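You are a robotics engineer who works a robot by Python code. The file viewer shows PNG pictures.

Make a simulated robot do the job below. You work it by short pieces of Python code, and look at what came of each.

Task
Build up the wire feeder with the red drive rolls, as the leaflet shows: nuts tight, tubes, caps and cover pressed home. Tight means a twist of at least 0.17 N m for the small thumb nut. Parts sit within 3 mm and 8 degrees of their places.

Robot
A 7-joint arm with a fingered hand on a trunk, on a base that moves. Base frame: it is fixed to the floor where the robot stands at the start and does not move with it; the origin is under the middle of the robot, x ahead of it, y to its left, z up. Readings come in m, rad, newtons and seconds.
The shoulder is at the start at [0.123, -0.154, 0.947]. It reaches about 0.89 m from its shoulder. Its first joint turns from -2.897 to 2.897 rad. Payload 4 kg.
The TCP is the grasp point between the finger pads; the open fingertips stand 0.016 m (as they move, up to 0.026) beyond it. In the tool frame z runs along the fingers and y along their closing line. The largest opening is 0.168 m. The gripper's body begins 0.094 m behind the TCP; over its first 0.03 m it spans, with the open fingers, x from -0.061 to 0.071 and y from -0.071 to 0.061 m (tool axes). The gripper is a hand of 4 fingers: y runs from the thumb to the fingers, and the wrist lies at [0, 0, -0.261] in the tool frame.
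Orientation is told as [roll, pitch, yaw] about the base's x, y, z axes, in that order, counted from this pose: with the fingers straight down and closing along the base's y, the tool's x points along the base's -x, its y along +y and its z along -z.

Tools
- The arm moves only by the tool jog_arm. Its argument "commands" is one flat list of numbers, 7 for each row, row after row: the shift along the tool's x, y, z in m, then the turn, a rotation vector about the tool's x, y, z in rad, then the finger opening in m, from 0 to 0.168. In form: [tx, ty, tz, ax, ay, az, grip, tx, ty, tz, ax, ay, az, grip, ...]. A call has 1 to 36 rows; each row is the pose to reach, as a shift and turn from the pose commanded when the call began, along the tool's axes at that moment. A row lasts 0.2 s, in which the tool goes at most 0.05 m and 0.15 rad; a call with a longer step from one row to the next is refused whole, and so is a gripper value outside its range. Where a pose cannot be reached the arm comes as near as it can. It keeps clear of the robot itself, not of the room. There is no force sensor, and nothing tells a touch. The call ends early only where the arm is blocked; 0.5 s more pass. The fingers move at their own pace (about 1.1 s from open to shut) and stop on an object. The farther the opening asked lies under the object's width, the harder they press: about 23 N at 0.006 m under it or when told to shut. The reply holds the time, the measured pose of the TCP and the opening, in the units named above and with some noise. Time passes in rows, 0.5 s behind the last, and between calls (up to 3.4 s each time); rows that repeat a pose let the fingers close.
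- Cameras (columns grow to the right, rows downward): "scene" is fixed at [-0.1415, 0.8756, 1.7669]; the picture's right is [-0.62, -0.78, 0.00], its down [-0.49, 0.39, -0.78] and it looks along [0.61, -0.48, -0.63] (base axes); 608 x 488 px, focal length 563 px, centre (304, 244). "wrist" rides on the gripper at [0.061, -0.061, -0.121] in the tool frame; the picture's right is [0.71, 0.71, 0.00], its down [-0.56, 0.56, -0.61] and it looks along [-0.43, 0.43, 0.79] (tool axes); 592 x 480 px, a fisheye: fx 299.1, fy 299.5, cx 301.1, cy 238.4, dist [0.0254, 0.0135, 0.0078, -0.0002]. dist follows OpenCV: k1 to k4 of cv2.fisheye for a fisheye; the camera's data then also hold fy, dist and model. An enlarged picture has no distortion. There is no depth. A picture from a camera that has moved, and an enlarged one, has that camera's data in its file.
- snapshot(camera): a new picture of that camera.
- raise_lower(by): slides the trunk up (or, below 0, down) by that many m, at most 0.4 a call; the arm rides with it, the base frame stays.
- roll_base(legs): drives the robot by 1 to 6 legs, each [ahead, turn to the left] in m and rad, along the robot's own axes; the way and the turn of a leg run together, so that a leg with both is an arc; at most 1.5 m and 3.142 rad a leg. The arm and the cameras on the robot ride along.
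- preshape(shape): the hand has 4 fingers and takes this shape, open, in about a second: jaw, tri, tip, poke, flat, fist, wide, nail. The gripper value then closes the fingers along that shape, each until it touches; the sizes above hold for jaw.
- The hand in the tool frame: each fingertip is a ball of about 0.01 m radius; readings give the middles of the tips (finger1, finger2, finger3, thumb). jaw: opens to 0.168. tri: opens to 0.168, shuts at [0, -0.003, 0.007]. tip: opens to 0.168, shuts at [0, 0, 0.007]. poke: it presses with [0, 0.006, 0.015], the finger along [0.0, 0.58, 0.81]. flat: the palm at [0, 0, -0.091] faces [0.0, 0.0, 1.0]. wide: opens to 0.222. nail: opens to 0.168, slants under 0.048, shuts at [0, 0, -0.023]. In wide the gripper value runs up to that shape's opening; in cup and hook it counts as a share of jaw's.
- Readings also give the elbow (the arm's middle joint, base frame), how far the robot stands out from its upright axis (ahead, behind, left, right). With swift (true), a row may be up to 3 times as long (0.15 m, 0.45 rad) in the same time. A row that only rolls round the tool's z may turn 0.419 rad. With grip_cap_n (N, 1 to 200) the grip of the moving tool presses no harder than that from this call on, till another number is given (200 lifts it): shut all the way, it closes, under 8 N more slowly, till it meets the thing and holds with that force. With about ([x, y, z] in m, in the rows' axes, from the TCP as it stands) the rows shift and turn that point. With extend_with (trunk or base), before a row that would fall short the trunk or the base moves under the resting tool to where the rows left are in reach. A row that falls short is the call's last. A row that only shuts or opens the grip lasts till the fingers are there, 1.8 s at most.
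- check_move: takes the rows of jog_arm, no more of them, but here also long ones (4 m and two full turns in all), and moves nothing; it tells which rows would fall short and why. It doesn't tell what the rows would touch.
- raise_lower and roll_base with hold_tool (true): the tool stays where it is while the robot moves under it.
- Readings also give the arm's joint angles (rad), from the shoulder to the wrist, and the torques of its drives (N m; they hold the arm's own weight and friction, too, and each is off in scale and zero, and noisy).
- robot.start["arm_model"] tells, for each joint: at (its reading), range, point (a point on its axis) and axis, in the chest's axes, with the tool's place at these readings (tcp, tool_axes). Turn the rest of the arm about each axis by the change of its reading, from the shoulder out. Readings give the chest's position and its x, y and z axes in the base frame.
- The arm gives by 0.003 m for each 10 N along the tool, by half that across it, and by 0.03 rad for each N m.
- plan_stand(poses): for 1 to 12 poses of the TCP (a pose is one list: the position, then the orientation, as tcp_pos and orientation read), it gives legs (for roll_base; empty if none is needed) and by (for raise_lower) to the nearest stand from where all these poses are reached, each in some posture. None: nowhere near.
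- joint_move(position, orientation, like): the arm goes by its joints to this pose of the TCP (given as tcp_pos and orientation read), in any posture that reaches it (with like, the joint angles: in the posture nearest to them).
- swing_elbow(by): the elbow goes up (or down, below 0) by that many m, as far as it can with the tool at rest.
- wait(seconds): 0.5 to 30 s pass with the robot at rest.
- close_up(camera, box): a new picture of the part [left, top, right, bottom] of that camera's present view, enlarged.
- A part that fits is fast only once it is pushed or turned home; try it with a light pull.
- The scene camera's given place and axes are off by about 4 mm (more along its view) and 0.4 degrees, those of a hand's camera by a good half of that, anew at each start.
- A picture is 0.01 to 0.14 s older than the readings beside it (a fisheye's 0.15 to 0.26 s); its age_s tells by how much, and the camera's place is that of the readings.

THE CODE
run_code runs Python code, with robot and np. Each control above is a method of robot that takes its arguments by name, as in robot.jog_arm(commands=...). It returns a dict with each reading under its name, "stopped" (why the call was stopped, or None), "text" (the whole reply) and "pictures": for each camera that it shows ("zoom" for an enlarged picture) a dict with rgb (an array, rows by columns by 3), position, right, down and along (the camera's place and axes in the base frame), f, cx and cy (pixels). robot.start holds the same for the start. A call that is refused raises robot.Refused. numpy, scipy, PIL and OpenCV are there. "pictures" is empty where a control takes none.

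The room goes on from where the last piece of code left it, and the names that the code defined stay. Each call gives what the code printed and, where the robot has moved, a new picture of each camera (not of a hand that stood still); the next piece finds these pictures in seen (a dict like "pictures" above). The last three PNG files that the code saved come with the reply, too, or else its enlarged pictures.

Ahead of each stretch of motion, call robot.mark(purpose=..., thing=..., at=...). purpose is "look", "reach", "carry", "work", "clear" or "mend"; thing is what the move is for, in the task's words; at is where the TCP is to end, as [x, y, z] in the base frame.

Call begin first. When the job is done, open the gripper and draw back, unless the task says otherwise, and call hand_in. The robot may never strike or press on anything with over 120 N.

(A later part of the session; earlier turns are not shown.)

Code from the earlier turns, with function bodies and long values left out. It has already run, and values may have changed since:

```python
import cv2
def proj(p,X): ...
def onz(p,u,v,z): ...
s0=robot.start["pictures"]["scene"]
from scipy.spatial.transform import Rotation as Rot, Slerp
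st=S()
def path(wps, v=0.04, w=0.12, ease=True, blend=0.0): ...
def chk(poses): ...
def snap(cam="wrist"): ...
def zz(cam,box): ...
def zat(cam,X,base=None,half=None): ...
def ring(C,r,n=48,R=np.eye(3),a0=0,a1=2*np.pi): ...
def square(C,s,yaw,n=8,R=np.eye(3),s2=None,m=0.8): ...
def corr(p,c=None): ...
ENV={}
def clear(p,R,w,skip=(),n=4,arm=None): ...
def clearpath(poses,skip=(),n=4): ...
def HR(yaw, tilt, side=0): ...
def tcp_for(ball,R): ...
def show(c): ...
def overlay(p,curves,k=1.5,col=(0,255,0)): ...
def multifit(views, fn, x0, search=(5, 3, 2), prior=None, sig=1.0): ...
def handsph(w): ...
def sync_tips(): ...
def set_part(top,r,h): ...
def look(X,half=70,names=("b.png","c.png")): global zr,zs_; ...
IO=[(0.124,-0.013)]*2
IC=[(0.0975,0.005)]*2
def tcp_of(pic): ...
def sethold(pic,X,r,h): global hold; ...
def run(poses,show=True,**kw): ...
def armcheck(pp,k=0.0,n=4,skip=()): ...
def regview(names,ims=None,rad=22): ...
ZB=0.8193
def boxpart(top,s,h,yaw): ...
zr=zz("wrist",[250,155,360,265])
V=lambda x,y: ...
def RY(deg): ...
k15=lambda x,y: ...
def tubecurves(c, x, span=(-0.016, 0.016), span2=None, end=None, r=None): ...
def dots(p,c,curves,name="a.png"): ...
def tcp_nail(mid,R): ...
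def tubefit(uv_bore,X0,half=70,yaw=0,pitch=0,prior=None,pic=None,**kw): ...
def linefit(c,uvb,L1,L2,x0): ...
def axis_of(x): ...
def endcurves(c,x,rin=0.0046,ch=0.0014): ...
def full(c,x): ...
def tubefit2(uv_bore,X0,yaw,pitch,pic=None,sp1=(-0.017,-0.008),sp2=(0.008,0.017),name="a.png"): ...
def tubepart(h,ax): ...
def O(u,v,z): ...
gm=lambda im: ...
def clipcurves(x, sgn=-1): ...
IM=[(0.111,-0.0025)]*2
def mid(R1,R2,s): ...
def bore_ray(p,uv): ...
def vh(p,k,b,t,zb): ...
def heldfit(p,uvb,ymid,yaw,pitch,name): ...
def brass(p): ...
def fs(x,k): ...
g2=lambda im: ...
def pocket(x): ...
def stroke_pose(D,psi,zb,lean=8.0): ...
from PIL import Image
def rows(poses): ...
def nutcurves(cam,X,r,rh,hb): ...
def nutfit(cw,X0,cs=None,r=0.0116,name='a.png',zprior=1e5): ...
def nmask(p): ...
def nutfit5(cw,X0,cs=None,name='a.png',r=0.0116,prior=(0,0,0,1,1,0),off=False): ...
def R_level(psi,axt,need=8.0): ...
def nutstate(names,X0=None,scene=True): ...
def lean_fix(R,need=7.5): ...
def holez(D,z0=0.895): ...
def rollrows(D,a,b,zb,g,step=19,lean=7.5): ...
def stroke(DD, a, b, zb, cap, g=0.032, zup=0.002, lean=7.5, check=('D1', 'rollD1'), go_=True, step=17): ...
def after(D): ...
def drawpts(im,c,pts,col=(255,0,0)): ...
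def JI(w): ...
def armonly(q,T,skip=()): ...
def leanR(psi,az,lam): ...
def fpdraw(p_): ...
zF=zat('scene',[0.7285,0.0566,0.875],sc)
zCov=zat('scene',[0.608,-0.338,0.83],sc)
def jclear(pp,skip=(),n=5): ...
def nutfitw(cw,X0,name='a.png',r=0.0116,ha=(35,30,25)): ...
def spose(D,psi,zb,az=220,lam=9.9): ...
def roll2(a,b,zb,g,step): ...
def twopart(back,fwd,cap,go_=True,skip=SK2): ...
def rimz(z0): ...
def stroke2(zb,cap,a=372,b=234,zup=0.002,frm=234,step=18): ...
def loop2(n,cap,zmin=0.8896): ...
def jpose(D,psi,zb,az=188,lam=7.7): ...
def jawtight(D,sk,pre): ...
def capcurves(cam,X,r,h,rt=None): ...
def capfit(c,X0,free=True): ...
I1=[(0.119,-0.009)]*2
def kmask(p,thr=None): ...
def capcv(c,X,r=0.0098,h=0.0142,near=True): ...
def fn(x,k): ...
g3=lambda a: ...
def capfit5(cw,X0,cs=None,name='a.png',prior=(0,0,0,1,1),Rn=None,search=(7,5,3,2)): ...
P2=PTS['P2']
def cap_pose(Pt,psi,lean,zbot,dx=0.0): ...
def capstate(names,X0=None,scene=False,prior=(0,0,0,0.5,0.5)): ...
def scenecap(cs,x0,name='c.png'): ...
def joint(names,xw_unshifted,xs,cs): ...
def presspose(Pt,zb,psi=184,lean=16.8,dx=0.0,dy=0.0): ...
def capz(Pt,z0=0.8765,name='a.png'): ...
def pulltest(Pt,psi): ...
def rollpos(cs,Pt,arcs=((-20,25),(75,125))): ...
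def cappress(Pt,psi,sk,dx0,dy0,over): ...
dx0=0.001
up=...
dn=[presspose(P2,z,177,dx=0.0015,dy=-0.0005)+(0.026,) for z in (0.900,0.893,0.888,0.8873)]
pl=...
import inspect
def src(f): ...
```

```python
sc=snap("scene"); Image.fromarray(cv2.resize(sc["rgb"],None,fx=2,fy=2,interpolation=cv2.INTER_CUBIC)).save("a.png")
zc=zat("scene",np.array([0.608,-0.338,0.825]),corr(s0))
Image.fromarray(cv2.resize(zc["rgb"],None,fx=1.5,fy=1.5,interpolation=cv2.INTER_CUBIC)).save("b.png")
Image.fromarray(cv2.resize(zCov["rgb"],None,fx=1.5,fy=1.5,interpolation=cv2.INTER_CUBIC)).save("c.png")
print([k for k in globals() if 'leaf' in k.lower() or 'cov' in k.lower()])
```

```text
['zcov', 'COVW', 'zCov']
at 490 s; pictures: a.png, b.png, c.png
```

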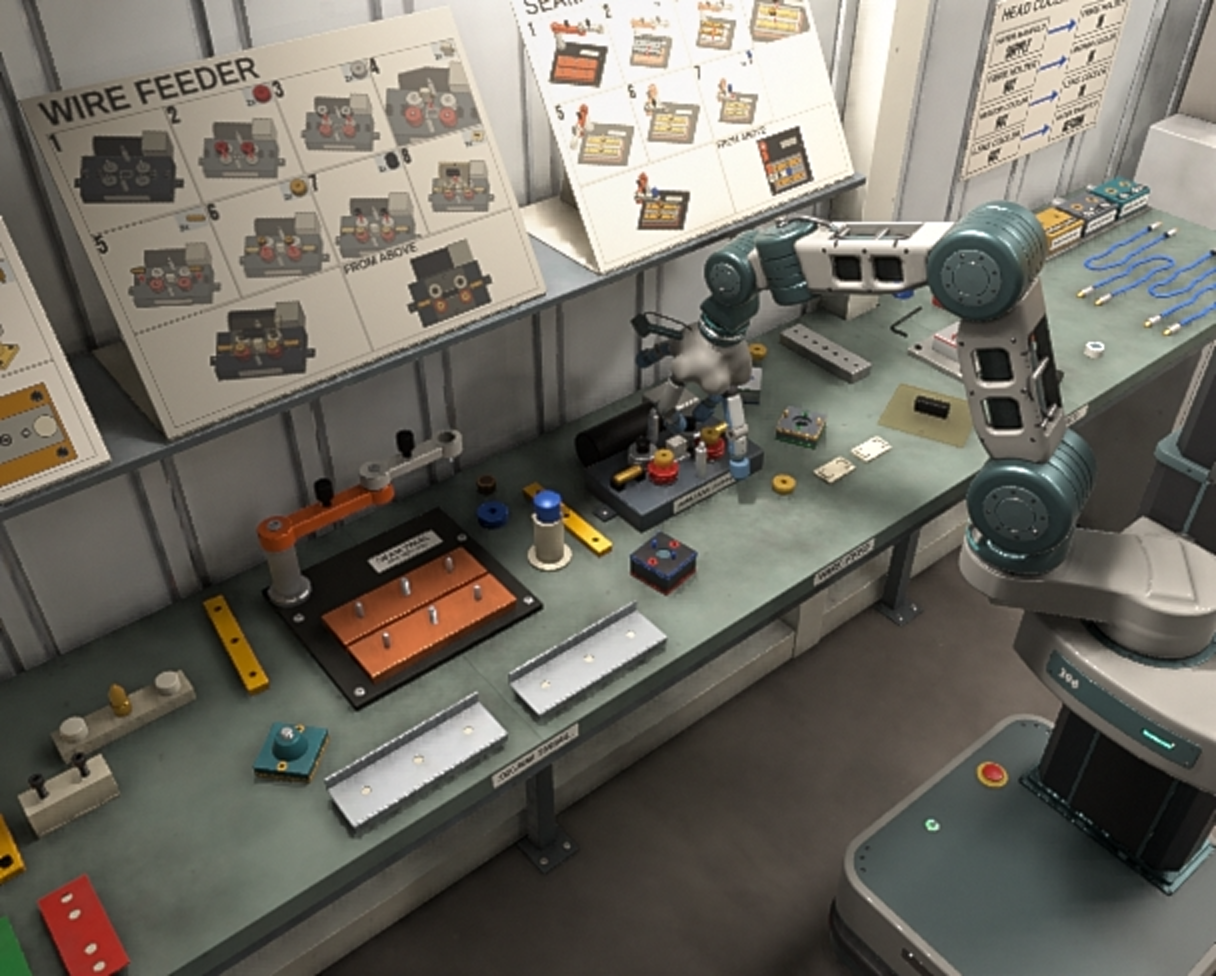

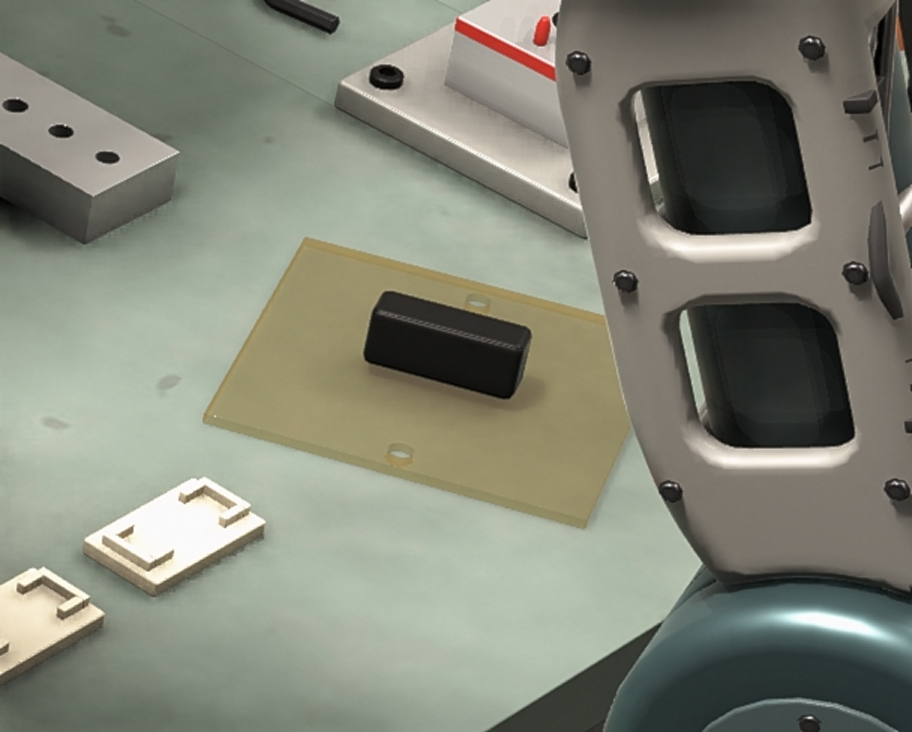

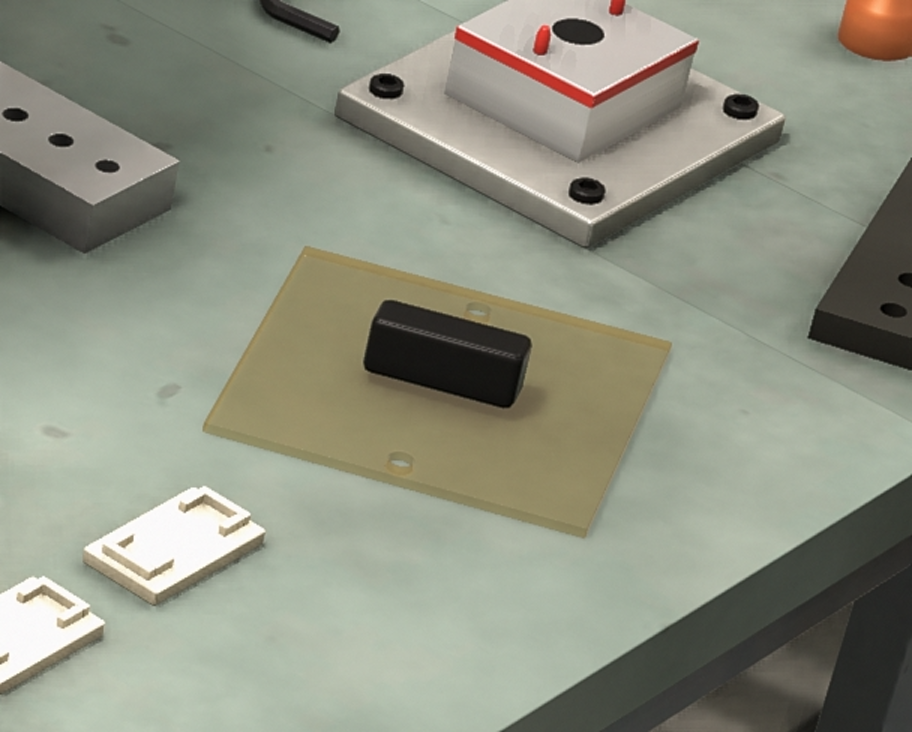

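```python
a=zz("scene",[200,55,260,115]); b=zz("scene",[195,112,255,172]); c=zz("scene",[100,142,165,200])
for n,p in zip("abc",(a,b,c)):
    Image.fromarray(cv2.resize(p["rgb"],None,fx=2,fy=2,interpolation=cv2.INTER_CUBIC)).save(n+".png")
```

```text
at 490 s; pictures: a.png, b.png, c.png
```

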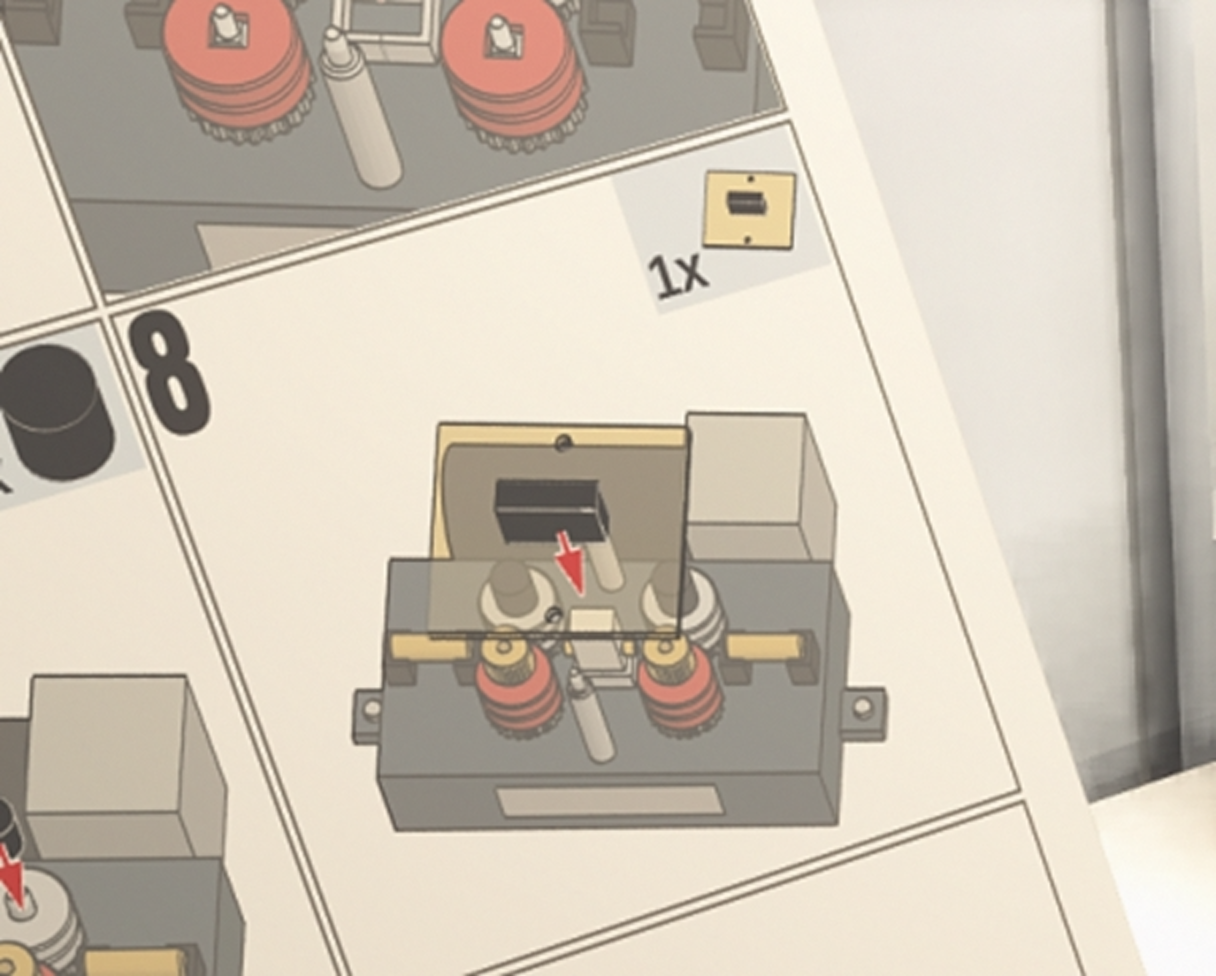

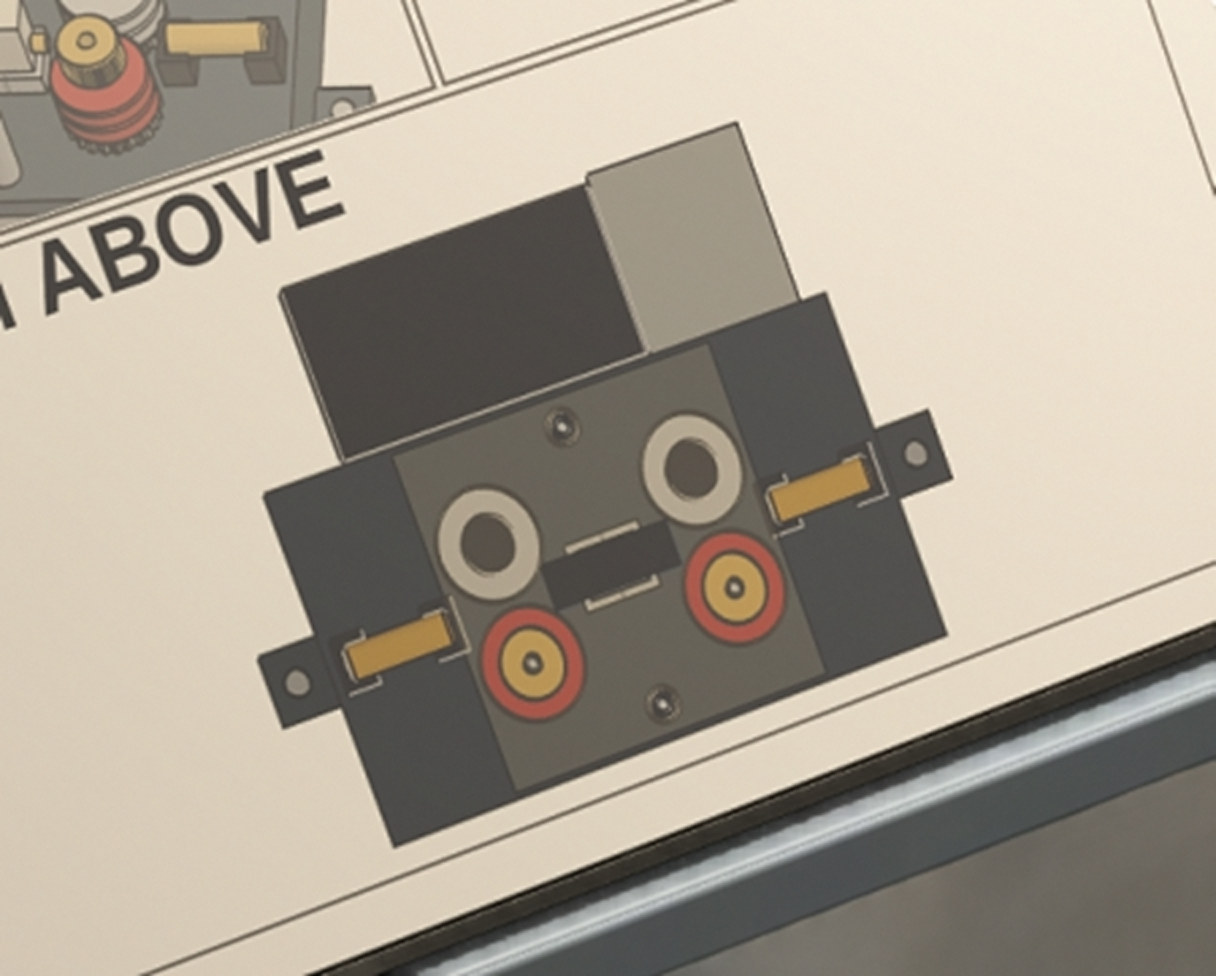

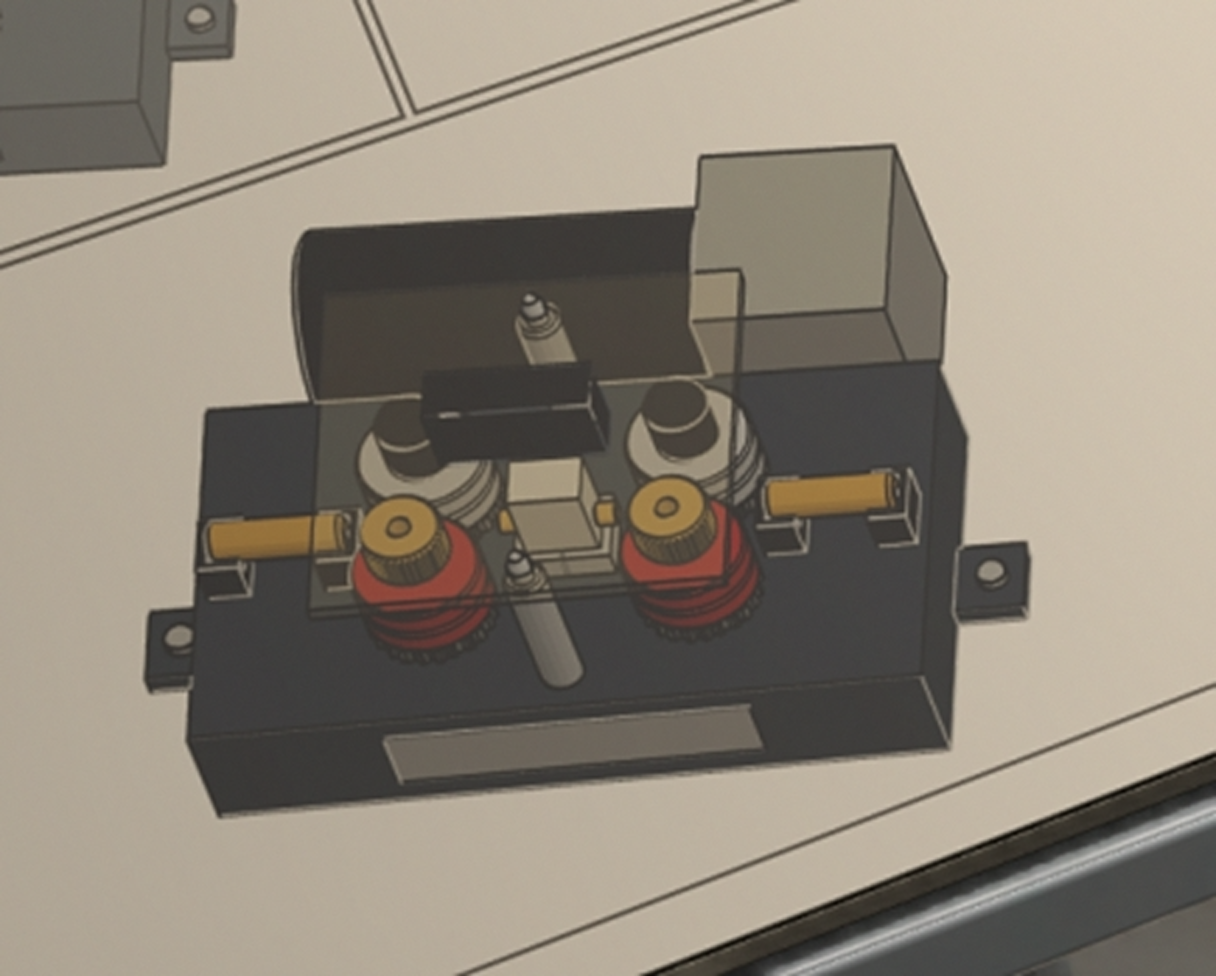

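```python
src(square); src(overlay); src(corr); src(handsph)
cz=corr(zCov)
k=1.5
def U(u,v): return (u/k,v/k)
zt=ZB+0.003
cor=[onz(cz,*U(305,247),zt),onz(cz,*U(672,341),zt),onz(cz,*U(586,528),zt),onz(cz,*U(204,424),zt)]
print(np.round(cor,4), [round(np.linalg.norm(cor[i]-cor[(i+1)%4]),4) for i in range(4)], np.mean(cor,0))
h1=onz(cz,*U(400,459),zt);h2=onz(cz,*U(478,307),zt); print(h1,h2,np.linalg.norm(h1-h2),(h1+h2)/2,np.degrees(np.arctan2(*(h1-h2)[[1,0]])))
```

```text
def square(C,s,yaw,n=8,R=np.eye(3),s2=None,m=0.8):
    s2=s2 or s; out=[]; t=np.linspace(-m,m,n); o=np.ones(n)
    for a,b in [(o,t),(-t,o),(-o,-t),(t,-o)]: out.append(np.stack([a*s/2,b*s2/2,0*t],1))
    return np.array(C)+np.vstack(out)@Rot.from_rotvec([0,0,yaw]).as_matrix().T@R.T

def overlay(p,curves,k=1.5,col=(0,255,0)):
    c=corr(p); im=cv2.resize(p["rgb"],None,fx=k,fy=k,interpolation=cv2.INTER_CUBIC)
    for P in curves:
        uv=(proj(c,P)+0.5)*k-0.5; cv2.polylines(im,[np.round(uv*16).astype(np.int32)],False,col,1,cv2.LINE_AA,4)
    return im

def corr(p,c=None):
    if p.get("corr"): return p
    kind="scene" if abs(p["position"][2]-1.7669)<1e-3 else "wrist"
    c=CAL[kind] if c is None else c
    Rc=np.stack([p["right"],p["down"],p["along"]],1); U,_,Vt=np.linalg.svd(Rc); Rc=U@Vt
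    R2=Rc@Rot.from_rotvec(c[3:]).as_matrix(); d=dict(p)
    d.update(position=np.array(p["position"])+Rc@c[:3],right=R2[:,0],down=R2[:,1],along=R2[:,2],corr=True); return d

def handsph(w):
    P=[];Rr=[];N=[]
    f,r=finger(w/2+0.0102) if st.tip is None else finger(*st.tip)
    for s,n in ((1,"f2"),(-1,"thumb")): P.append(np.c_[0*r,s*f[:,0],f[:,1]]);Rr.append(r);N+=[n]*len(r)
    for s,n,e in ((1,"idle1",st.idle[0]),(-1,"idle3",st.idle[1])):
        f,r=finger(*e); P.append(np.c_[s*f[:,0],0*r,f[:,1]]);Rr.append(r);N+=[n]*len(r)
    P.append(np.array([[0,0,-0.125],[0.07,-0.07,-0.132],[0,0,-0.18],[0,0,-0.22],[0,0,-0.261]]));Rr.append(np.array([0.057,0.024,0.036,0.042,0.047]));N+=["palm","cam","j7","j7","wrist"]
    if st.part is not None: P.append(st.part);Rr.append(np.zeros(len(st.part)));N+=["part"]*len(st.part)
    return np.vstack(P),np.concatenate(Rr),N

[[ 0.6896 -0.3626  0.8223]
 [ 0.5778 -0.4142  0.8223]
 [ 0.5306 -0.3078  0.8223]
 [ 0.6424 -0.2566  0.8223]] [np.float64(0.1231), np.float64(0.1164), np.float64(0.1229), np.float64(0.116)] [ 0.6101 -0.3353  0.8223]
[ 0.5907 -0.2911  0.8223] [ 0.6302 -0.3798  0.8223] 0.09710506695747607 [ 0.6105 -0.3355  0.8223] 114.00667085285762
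at 490 s; pictures: none, as the robot has not moved
```

```python
def covcurves(C,R,L=0.123,W=0.116,hs=0.048,hr=0.0043,hl=0.049,hw=0.0155,hh=0.020):
    # C: centre of the plate's top face; R: x along handle, y across (holes), z up
    out={}
    t=np.linspace(-0.92,0.92,24); o=np.ones_like(t)
    for nm,(a,b) in dict(ex1=(o,t),ey1=(t,o),ex0=(-o,t),ey0=(t,-o)).items():
        out[nm]=np.stack([a*L/2,b*W/2,0*t],1); out[nm+'b']=out[nm]+[0,0,-0.003]
    for nm,s in (('h1',1),('h0',-1)):
        out[nm]=ring([0,s*hs,0],hr,24); out[nm+'b']=out[nm]+[0,0,-0.003]
    t=np.linspace(-0.8,0.8,10); o=np.ones_like(t)
    for nm,(a,b) in dict(gx1=(o,t),gy1=(t,o),gx0=(-o,t),gy0=(t,-o)).items():
        out[nm]=np.stack([a*hl/2,b*hw/2,0*t+hh],1); out[nm+'b']=out[nm]+[0,0,-hh]
    return {k:np.array(C)+v@R.T for k,v in out.items()}
def RZd(a): return Rot.from_rotvec([0,0,np.radians(a)]).as_matrix()
def fn(x,key):
    c=covcurves([x[0],x[1],ZB+0.003],RZd(x[2]),L=x[3],W=x[4]); return [c[k] for k in key]
x,res=multifit([(cz,['ex1','ey1b','ex0','ey0'],1)],fn,[0.6101,-0.3353,24.5,0.123,0.116],search=(4,3,2)); print(x,res)
c=covcurves([x[0],x[1],ZB+0.003],RZd(x[2]),L=x[3],W=x[4])
Image.fromarray(overlay(zCov,list(c.values()),k=2)).save("a.png")
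zo=zat("scene",np.array([0.684,-0.492,0.86]),corr(s0)); 
Image.fromarray(cv2.resize(zo["rgb"],None,fx=1.5,fy=1.5,interpolation=cv2.INTER_CUBIC)).save("b.png")
b0=onz(cz,*U(587,157),0.8325); print(b0)
for z in np.arange(0.85,0.876,0.004): print(round(z,3),onz(cz,*U(592,98),z),onz(cz,*U(457,28),z),onz(cz,*U(697,42),z))
```

```text
[ 0.61   -0.3351 23.9905  0.1243  0.1175] 0.06195522084319256
[ 0.6569 -0.469   0.8325]
0.85 [ 0.6643 -0.4757  0.85  ] [ 0.7226 -0.4761  0.85  ] [ 0.6646 -0.5345  0.85  ]
0.854 [ 0.6608 -0.4699  0.854 ] [ 0.7188 -0.4702  0.854 ] [ 0.6611 -0.5284  0.854 ]
0.858 [ 0.6573 -0.464   0.858 ] [ 0.715  -0.4644  0.858 ] [ 0.6576 -0.5223  0.858 ]
0.862 [ 0.6537 -0.4581  0.862 ] [ 0.7112 -0.4585  0.862 ] [ 0.654  -0.5161  0.862 ]
0.866 [ 0.6502 -0.4522  0.866 ] [ 0.7074 -0.4526  0.866 ] [ 0.6505 -0.51    0.866 ]
0.87 [ 0.6467 -0.4463  0.87  ] [ 0.7036 -0.4467  0.87  ] [ 0.647  -0.5038  0.87  ]
0.874 [ 0.6431 -0.4404  0.874 ] [ 0.6999 -0.4408  0.874 ] [ 0.6434 -0.4977  0.874 ]
at 490 s; pictures: a.png, b.png
```

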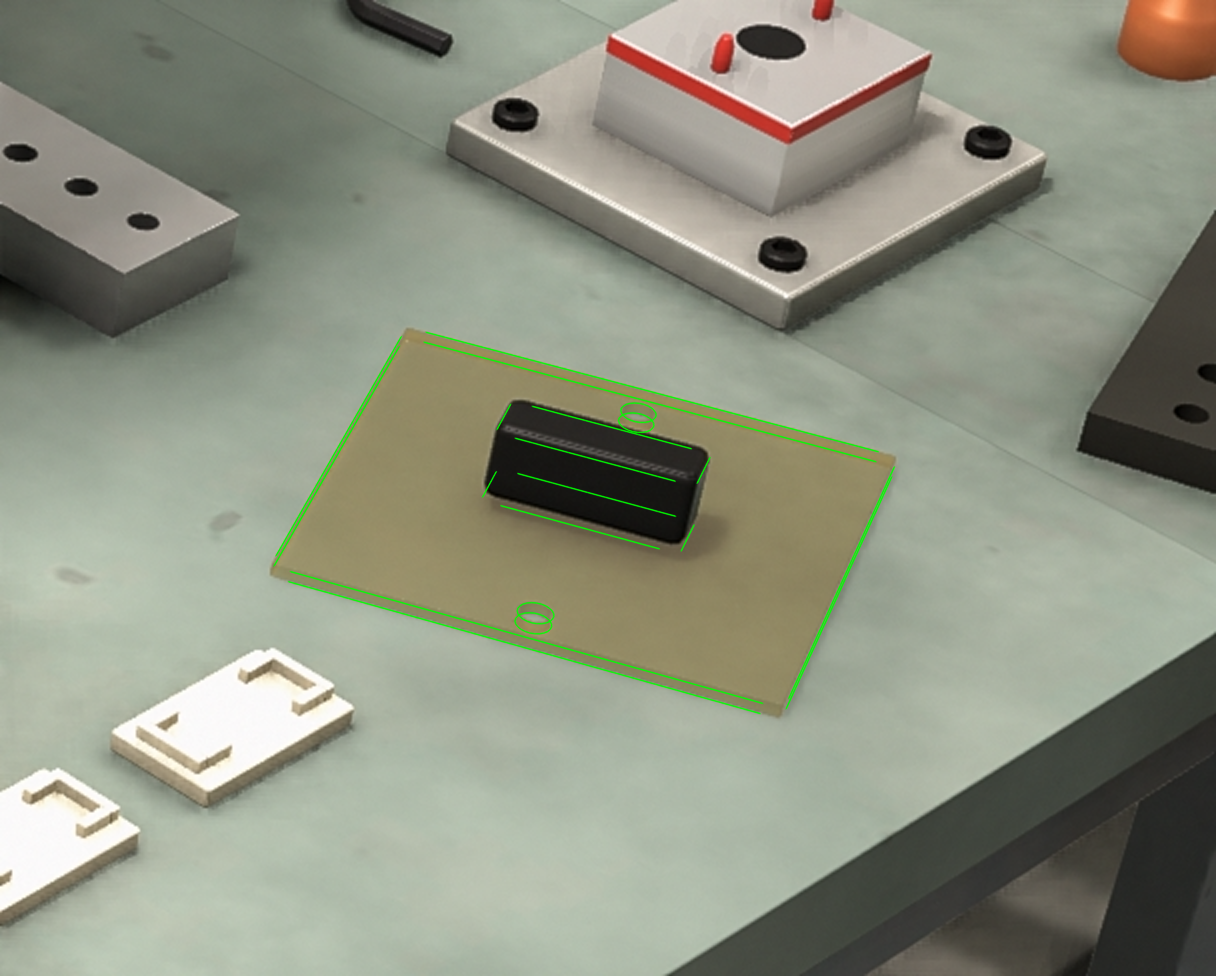

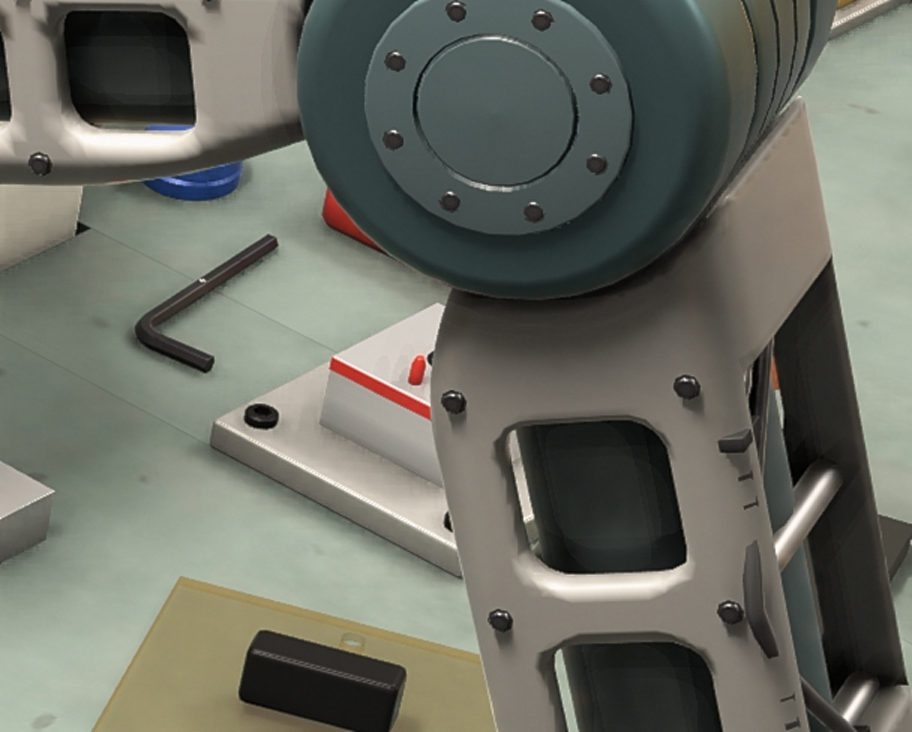

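```python
def covcurves(C,R,L=0.124,W=0.116,hs=0.048,hr=0.0043,hl=0.050,hw=0.016,hh=0.020,th=0.004):
    out={}
    t=np.linspace(-0.92,0.92,24); o=np.ones_like(t)
    for nm,(a,b) in dict(ex1=(o,t),ey1=(t,o),ex0=(-o,t),ey0=(t,-o)).items():
        out[nm]=np.stack([a*L/2,b*W/2,0*t],1); out[nm+'b']=out[nm]+[0,0,-th]
    for nm,s in (('h1',1),('h0',-1)):
        out[nm]=ring([0,s*hs,0],hr,24); out[nm+'b']=out[nm]+[0,0,-th]
    t=np.linspace(-0.75,0.75,10); o=np.ones_like(t)
    for nm,(a,b) in dict(gx1=(o,t),gy1=(t,o),gx0=(-o,t),gy0=(t,-o)).items():
        out[nm]=np.stack([a*hl/2,b*hw/2,0*t+hh],1); out[nm+'b']=out[nm]+[0,0,-hh]
    return {k:np.array(C)+v@R.T for k,v in out.items()}
def fn(x,key):
    c=covcurves([x[0],x[1],ZB+0.004],RZd(x[2]),L=x[3],W=x[4]); return [c[k] for k in key]
x,res=multifit([(cz,['ex1','ey1b','ex0b','ey0'],1)],fn,[0.6095,-0.3343,24.0,0.124,0.116],search=(3,2,1.5)); print(x,res)
c=covcurves([x[0],x[1],ZB+0.004],RZd(x[2]),L=x[3],W=x[4])
im=overlay(zCov,list(c.values()),k=3); Image.fromarray(im[450:1120,380:1400]).save("a.png")
CC=np.array([x[0],x[1],ZB+0.004]); CY=x[2]
ENV['cover']=('box',np.array([CC[0],CC[1],ZB+0.002]),np.array([0.062,0.058,0.002]),np.radians(CY))
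ENV['coverh']=('box',np.array([CC[0],CC[1],ZB+0.014]),np.array([0.025,0.008,0.010]),np.radians(CY))
ENV['opt']=('box',np.array([0.689,-0.498,0.8445]),np.array([0.03,0.03,0.012]),0.0)
ENV['optp1']=('cyl',np.array([0.689,-0.481,0.86]),np.array([0.003,0.009]),0)
st.idle=IO; st.held=0; st.part=None
psi=CY+90; Rg=HR(psi,-9.5)
ballg=CC+[0,0,0.0145]
pg=tcp_for(ballg,Rg); ph=pg+[0,0,0.032]
Rn=st.R
wps=[(st.p,Rn,0.028),(st.p+[-0.001,0,0.018],Rn,0.03,0.012),(np.array([0.69,-0.01,0.955]),mid(Rn,Rg,0.08),0.04,0.03),(np.array([0.625,-0.22,0.935]),mid(Rn,Rg,0.8),0.07,0.045),(ph,Rg,0.072,0.035)]
pp=[(st.p,Rn,0.028)]+path(wps[1:],w=0.14,blend=0.7)
pp=[(p,R,max(g,0.028)) for p,R,g in pp]
print(len(pp),show(clearpath(pp,n=8)))
qs=armcheck(pp+[(pg,Rg,0.072)]); print(np.round(qs,2))
print(chk(pp+[(pg,Rg,0.072)]))
for idl in (IO,I1,IM,IC):
    st.idle=idl; print(show(clear(pg,Rg,0.05,n=5,skip=('coverh',))))
st.idle=IO
```

```text
[ 0.6097 -0.3344 23.9782  0.1236  0.1159] 0.06493346390959454
16 cap2/thumb 3.9 shelf/wrist 5.2 guide/thumb 6.3 rollP2/f2 7.2 postB/thumb 8.5 leaf0/wrist 9.8 P2/thumb 10.1 pinB/thumb 11.7
end q [1.27 0.81 0.06 2.21 0.13 0.74 2.11] j5 at [ 0.5469 -0.2574  1.1494] cap2/thumb 3.9 cover/f2 4.2 shelf/wrist 5.2 guide/thumb 6.3
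[[ 0.89  0.37  0.27  1.76  0.13  0.83  1.82]
 [ 0.89  0.37  0.26  1.75  0.13  0.85  1.82]
 [ 0.89  0.37  0.23  1.75  0.14  0.88  1.81]
 [ 0.88  0.39  0.15  1.79  0.15  0.92  1.82]
 [ 0.87  0.41  0.06  1.85  0.17  0.95  1.83]
 [ 0.87  0.44 -0.01  1.91  0.18  0.98  1.85]
 [ 0.89  0.49 -0.06  1.96  0.19  0.99  1.91]
 [ 0.92  0.54 -0.1   2.01  0.2   1.    1.96]
 [ 0.95  0.59 -0.13  2.05  0.21  1.01  2.  ]
 [ 0.99  0.63 -0.14  2.07  0.22  1.02  2.04]
 [ 1.04  0.68 -0.15  2.09  0.22  1.03  2.08]
 [ 1.09  0.72 -0.14  2.11  0.21  1.01  2.1 ]
 [ 1.14  0.75 -0.12  2.13  0.19  0.97  2.1 ]
 [ 1.19  0.78 -0.08  2.15  0.17  0.92  2.1 ]
 [ 1.24  0.8  -0.03  2.16  0.16  0.88  2.1 ]
 [ 1.27  0.81 -0.01  2.15  0.15  0.86  2.1 ]
 [ 1.27  0.81  0.06  2.21  0.13  0.74  2.11]]
17 rows: every row is in reach
fingertips at the last pose, as now bent (base frame): [[0.652, -0.431, 0.863], [0.592, -0.342, 0.838], [0.565, -0.237, 0.828], [0.624, -0.327, 0.839]]
True
cover/f2 4.2 bench/idle3 7.5 opt/idle1 22.6 tray2/idle3 24.0 optbase/idle1 35.2
cover/f2 4.2 bench/idle3 4.3 tray2/idle3 20.7 opt/idle1 23.1 optbase/idle1 30.4
bench/idle3 -0.8 cover/f2 4.2 tray2/idle3 16.4 optbase/idle1 23.4 opt/idle1 26.0
bench/idle3 -5.9 cover/f2 4.2 tray2/idle3 16.4 optbase/idle1 19.2 opt/idle1 34.8
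at 490 s; pictures: scene, wrist, a.png
```

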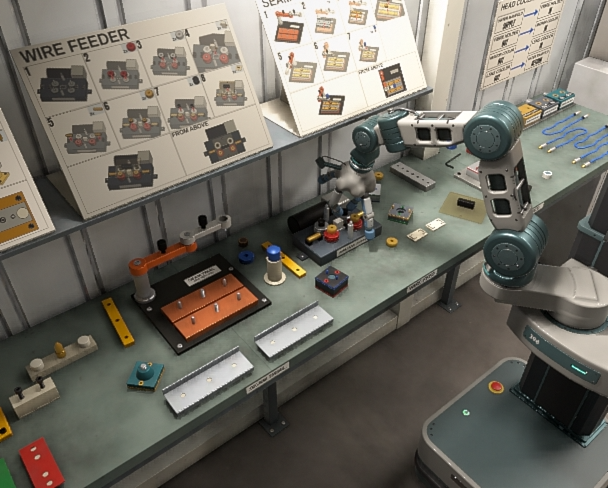

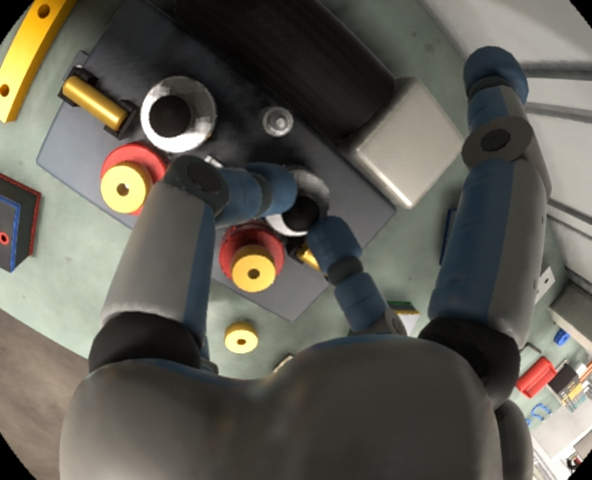

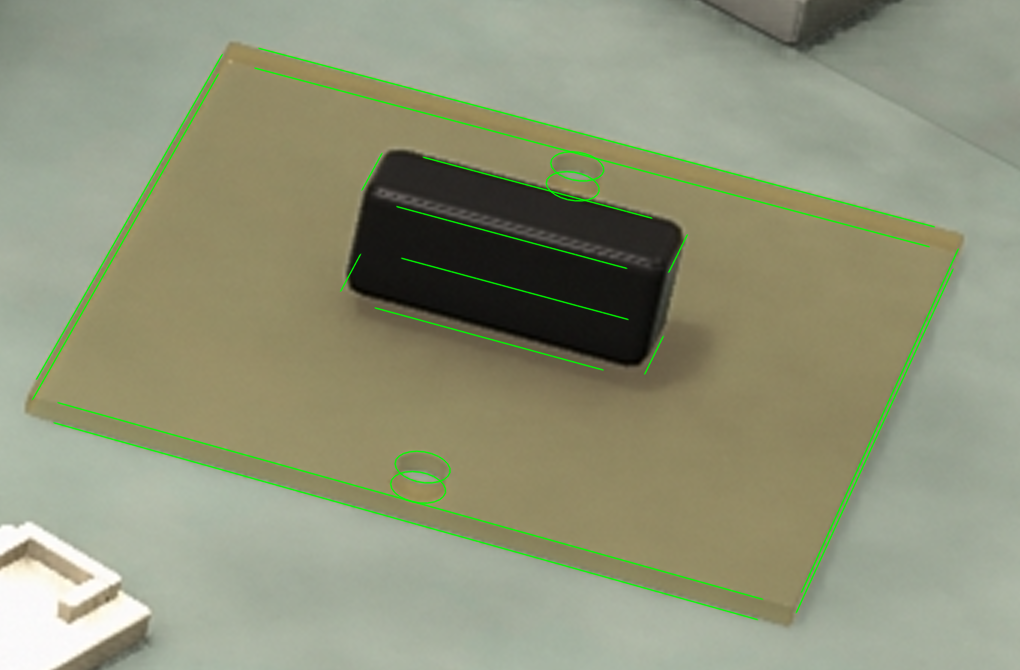

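```python
robot.mark(purpose="clear",thing="cap",at=[float(v) for v in pp[3][0]])
r=run(pp[:1],show=False,grip_cap_n=20)
robot.mark(purpose="reach",thing="cover",at=[float(v) for v in ph])
r=run(pp[1:])
print(r['text'][:600]); 
look(CC+[0,0,0.02],half=110)
```

```text
stopped None | tcp [ 0.6074 -0.3325  0.8776] rpy [0.001, 0.163, 1.99] w 0.0722 | err mm [-1.9  0.8  0.9] rot [0.002 0.002 0.001]
  q [1.264, 0.822, -0.003, 2.154, 0.15, 0.855, 2.091] tau [-0.1, -0.19, -7.39, -6.67, 0.28, -0.35, -0.04] elbow [0.3695, -0.1573, 1.261] chest [0.1813, -0.2522, 0.999]
  tips [[0.1238, 0.0004, -0.0125], [0.0, 0.0453, 0.0073], [-0.1239, -0.0005, -0.0115], [-0.0002, -0.0456, 0.0072]]
clock: 494.7
tcp_pos: [0.6074, -0.3325, 0.8776]
orientation: [0.001, 0.163, 1.99]
width: 0.0722
shape: tip
fingertips: [[0.1238, 0.0004, -0.0125], [0.0, 0.0453, 0.0073], [-0.1239, -0.0005, -0.0115], [-0.0002, -0.0456, 0.0072]]
joint angles: [1.264, 0.822, -0.003, 2.154, 0.15, 0.855, 2.091]
joint torques: [-0.1, -0.19, -7.39, -6.67, 0.28, -0.35, -0.04]
elbow: [0.3695, -0.1573, 1.261]
joints allow a turn about the tool's z of: [0.873, -5.585]
trunk travel left (down, up): [-0.482, 0.108]
robot x, y, heading: [0.1827, -0.2501, 1.57]
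stands out: [0.255, 0.26, 0.267, 0.524]
chest position: [0.1813,
at 495 s; pictures: scene, wrist, b.png, c.png
```

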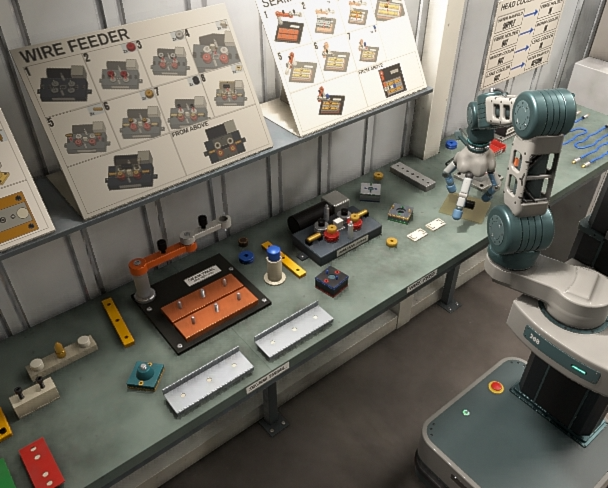

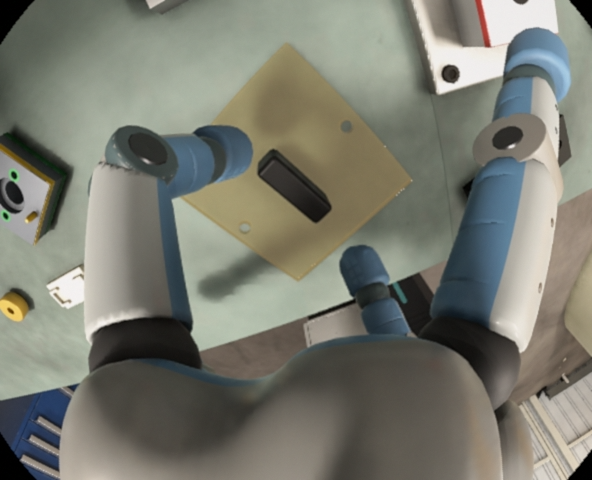

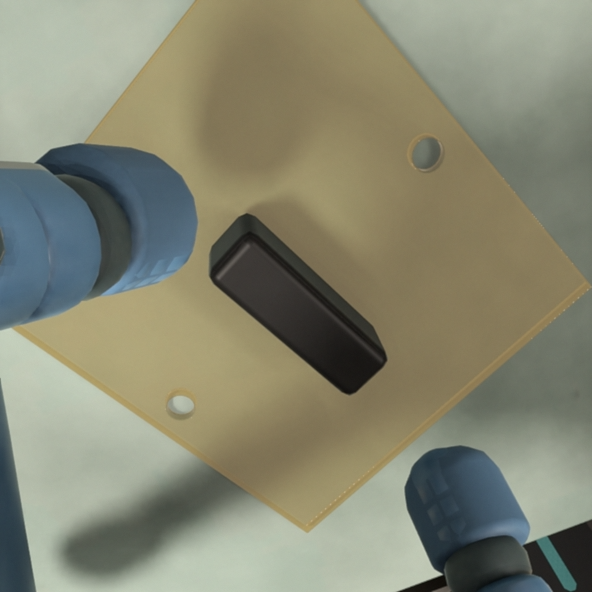

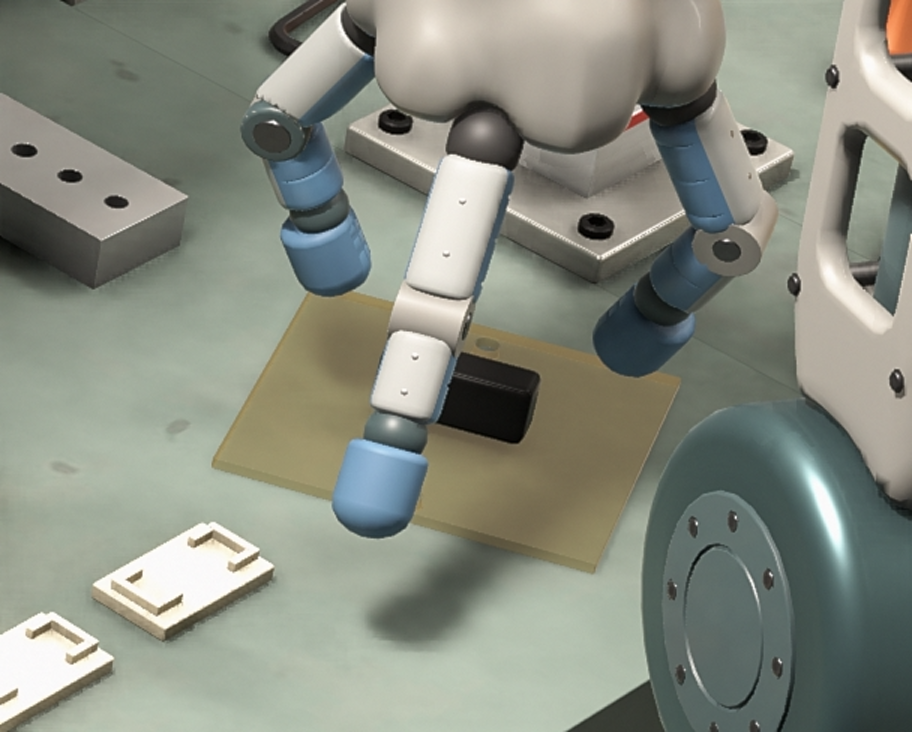

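```python
zC1=zr; cw=corr(zC1)
def fn(x,key):
    c=covcurves(x[:3],RZd(x[3]),hr=x[4]); return [c[k] for k in key]
c=covcurves(CC,RZd(CY))
print(proj(cw,CC+RZd(CY)@[0,0.048,0]),proj(cw,CC+RZd(CY)@[0,-0.048,0]))
a=onz(cw,180,404,ZB+0.004);b=onz(cw,426,152,ZB+0.004); print(a,b,(a+b)/2,np.linalg.norm(a-b),np.degrees(np.arctan2(*(a-b)[[1,0]]))-90)
m=(a+b)/2
Image.fromarray(overlay(zC1,list(covcurves(m,RZd(np.degrees(np.arctan2(*(a-b)[[1,0]]))-90)).values()),k=2)).save("a.png")
zF=zat("scene",np.array([0.7285,0.0566,0.87]),corr(s0)); Image.fromarray(cv2.resize(zF["rgb"],None,fx=2,fy=2,interpolation=cv2.INTER_CUBIC)).save("b.png")
```

```text
[[176.619  405.8369]] [[424.428  152.6981]]
[ 0.5904 -0.2917  0.8233] [ 0.6293 -0.3787  0.8233] [ 0.6098 -0.3352  0.8233] 0.0952782972827573 24.083825748970213
at 495 s; pictures: a.png, b.png
```

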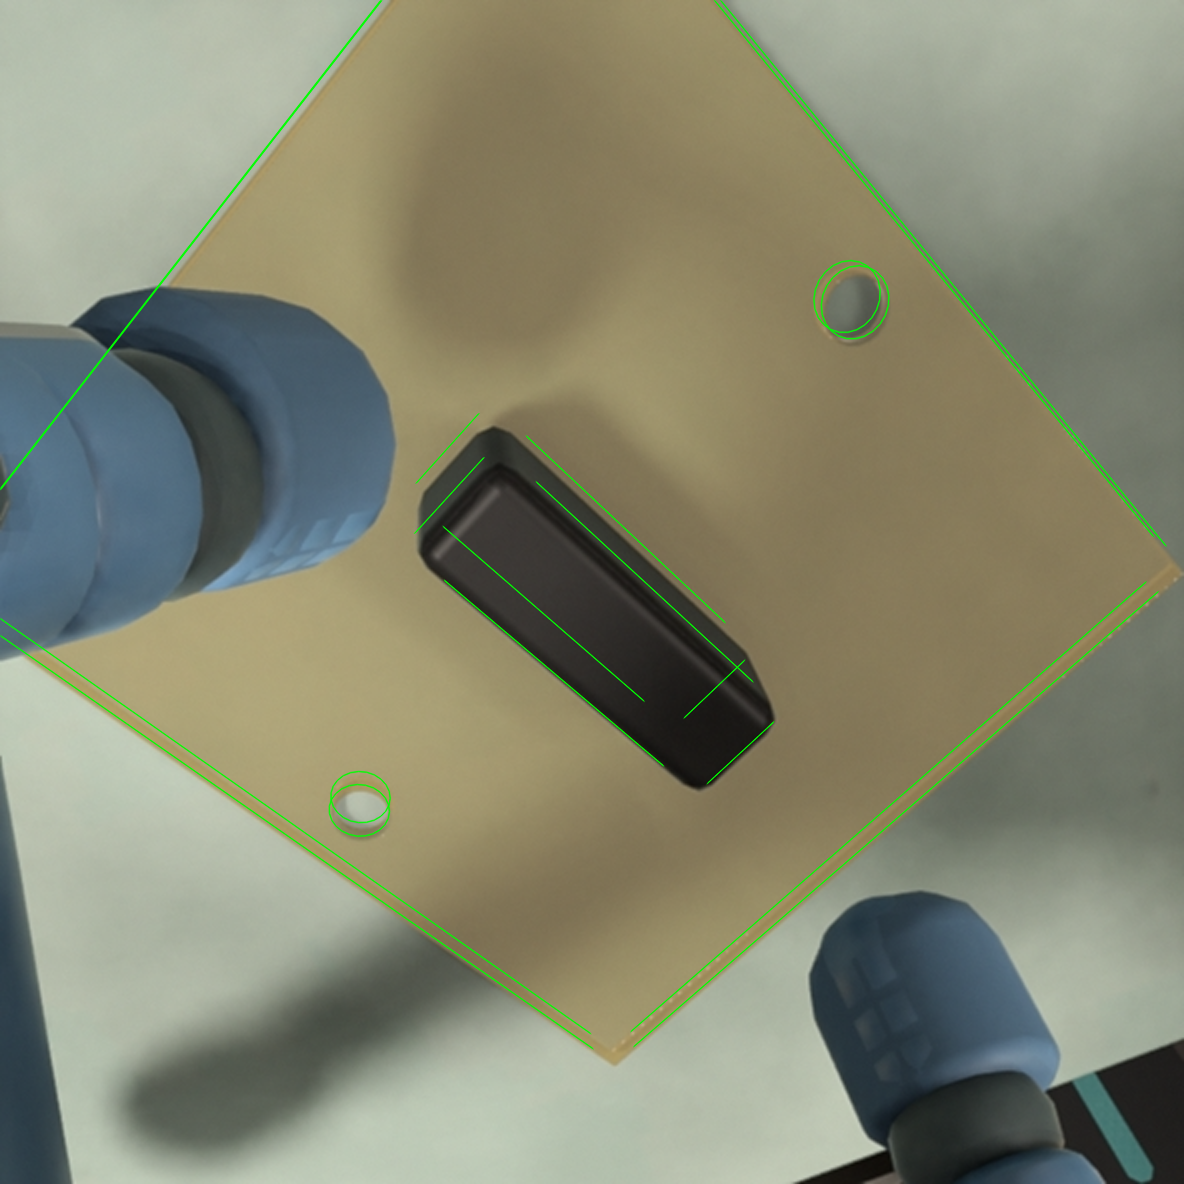

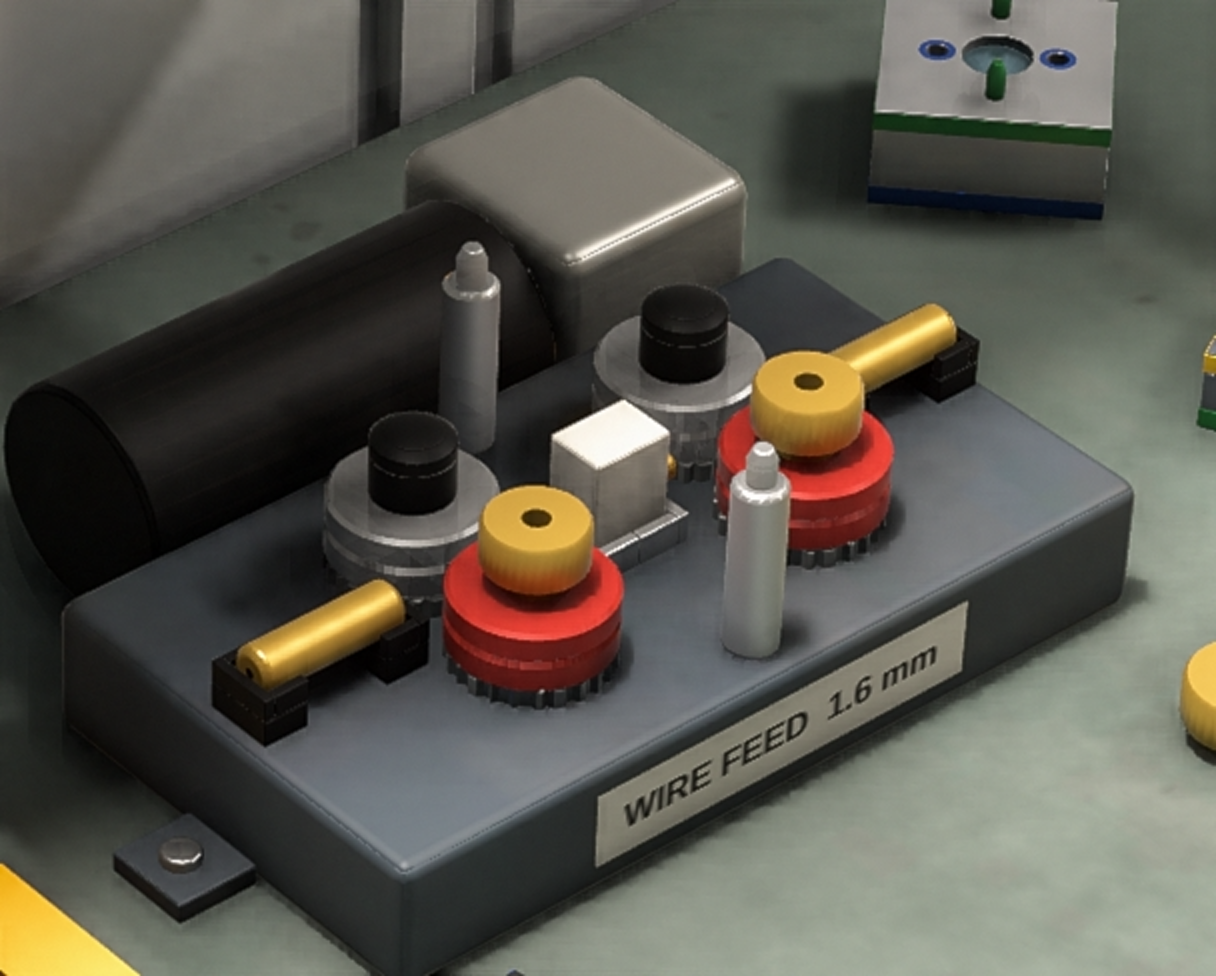

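```python
def visible(c,curves,masks=()):
    out=[]
    H,W=c['rgb'].shape[:2]
    for P in curves:
        uv=proj(c,P); ok=(uv[:,0]>8)&(uv[:,0]<W-8)&(uv[:,1]>8)&(uv[:,1]<H-8)
        for (l,t,r_,b) in masks: ok&=~((uv[:,0]>l)&(uv[:,0]<r_)&(uv[:,1]>t)&(uv[:,1]<b))
        out.append(ok)
    return out
keys=['ex1','ey0','ey1b','ex0b','h0','h1']
x0=[0.6096,-0.3355,0.8225,24.0,0.1236,0.116]
c0=covcurves(x0[:3],RZd(24.0)); vis=dict(zip(keys,visible(cw,[c0[k] for k in keys],[(0,135,205,335)])))
print({k:v.sum() for k,v in vis.items()})
def fn(x,key):
    c=covcurves(x[:3],RZd(x[3]),L=x[4],W=x[5]); return [c[k][vis[k]] for k in key if vis[k].sum()>2]
x,res=multifit([(cw,keys[:4],1)],fn,x0,search=(6,3,2),prior=[0,0,0,0,3e4,3e4]); print(x,res)
Image.fromarray(overlay(zC1,list(covcurves(x[:3],RZd(x[3]),L=x[4],W=x[5]).values()),k=2)).save("a.png")
pv,Rv=tcp_of(zC1); print(pv,st.p,st.p-pv, Rot.from_matrix(Rv@st.R.T).as_rotvec()*57.3)
```

```text
{'ex1': np.int64(7), 'ey0': np.int64(19), 'ey1b': np.int64(20), 'ex0b': np.int64(24), 'h0': np.int64(24), 'h1': np.int64(24)}
[ 0.6092 -0.3349  0.8234 24.1673  0.1236  0.116 ] 0.19790210659656024
[ 0.6067 -0.3332  0.8766] [ 0.6093 -0.3333  0.8767] [ 0.0026 -0.0001  0.0001] [ 0.2637  0.2611 -0.0396]
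at 495 s; pictures: a.png
```

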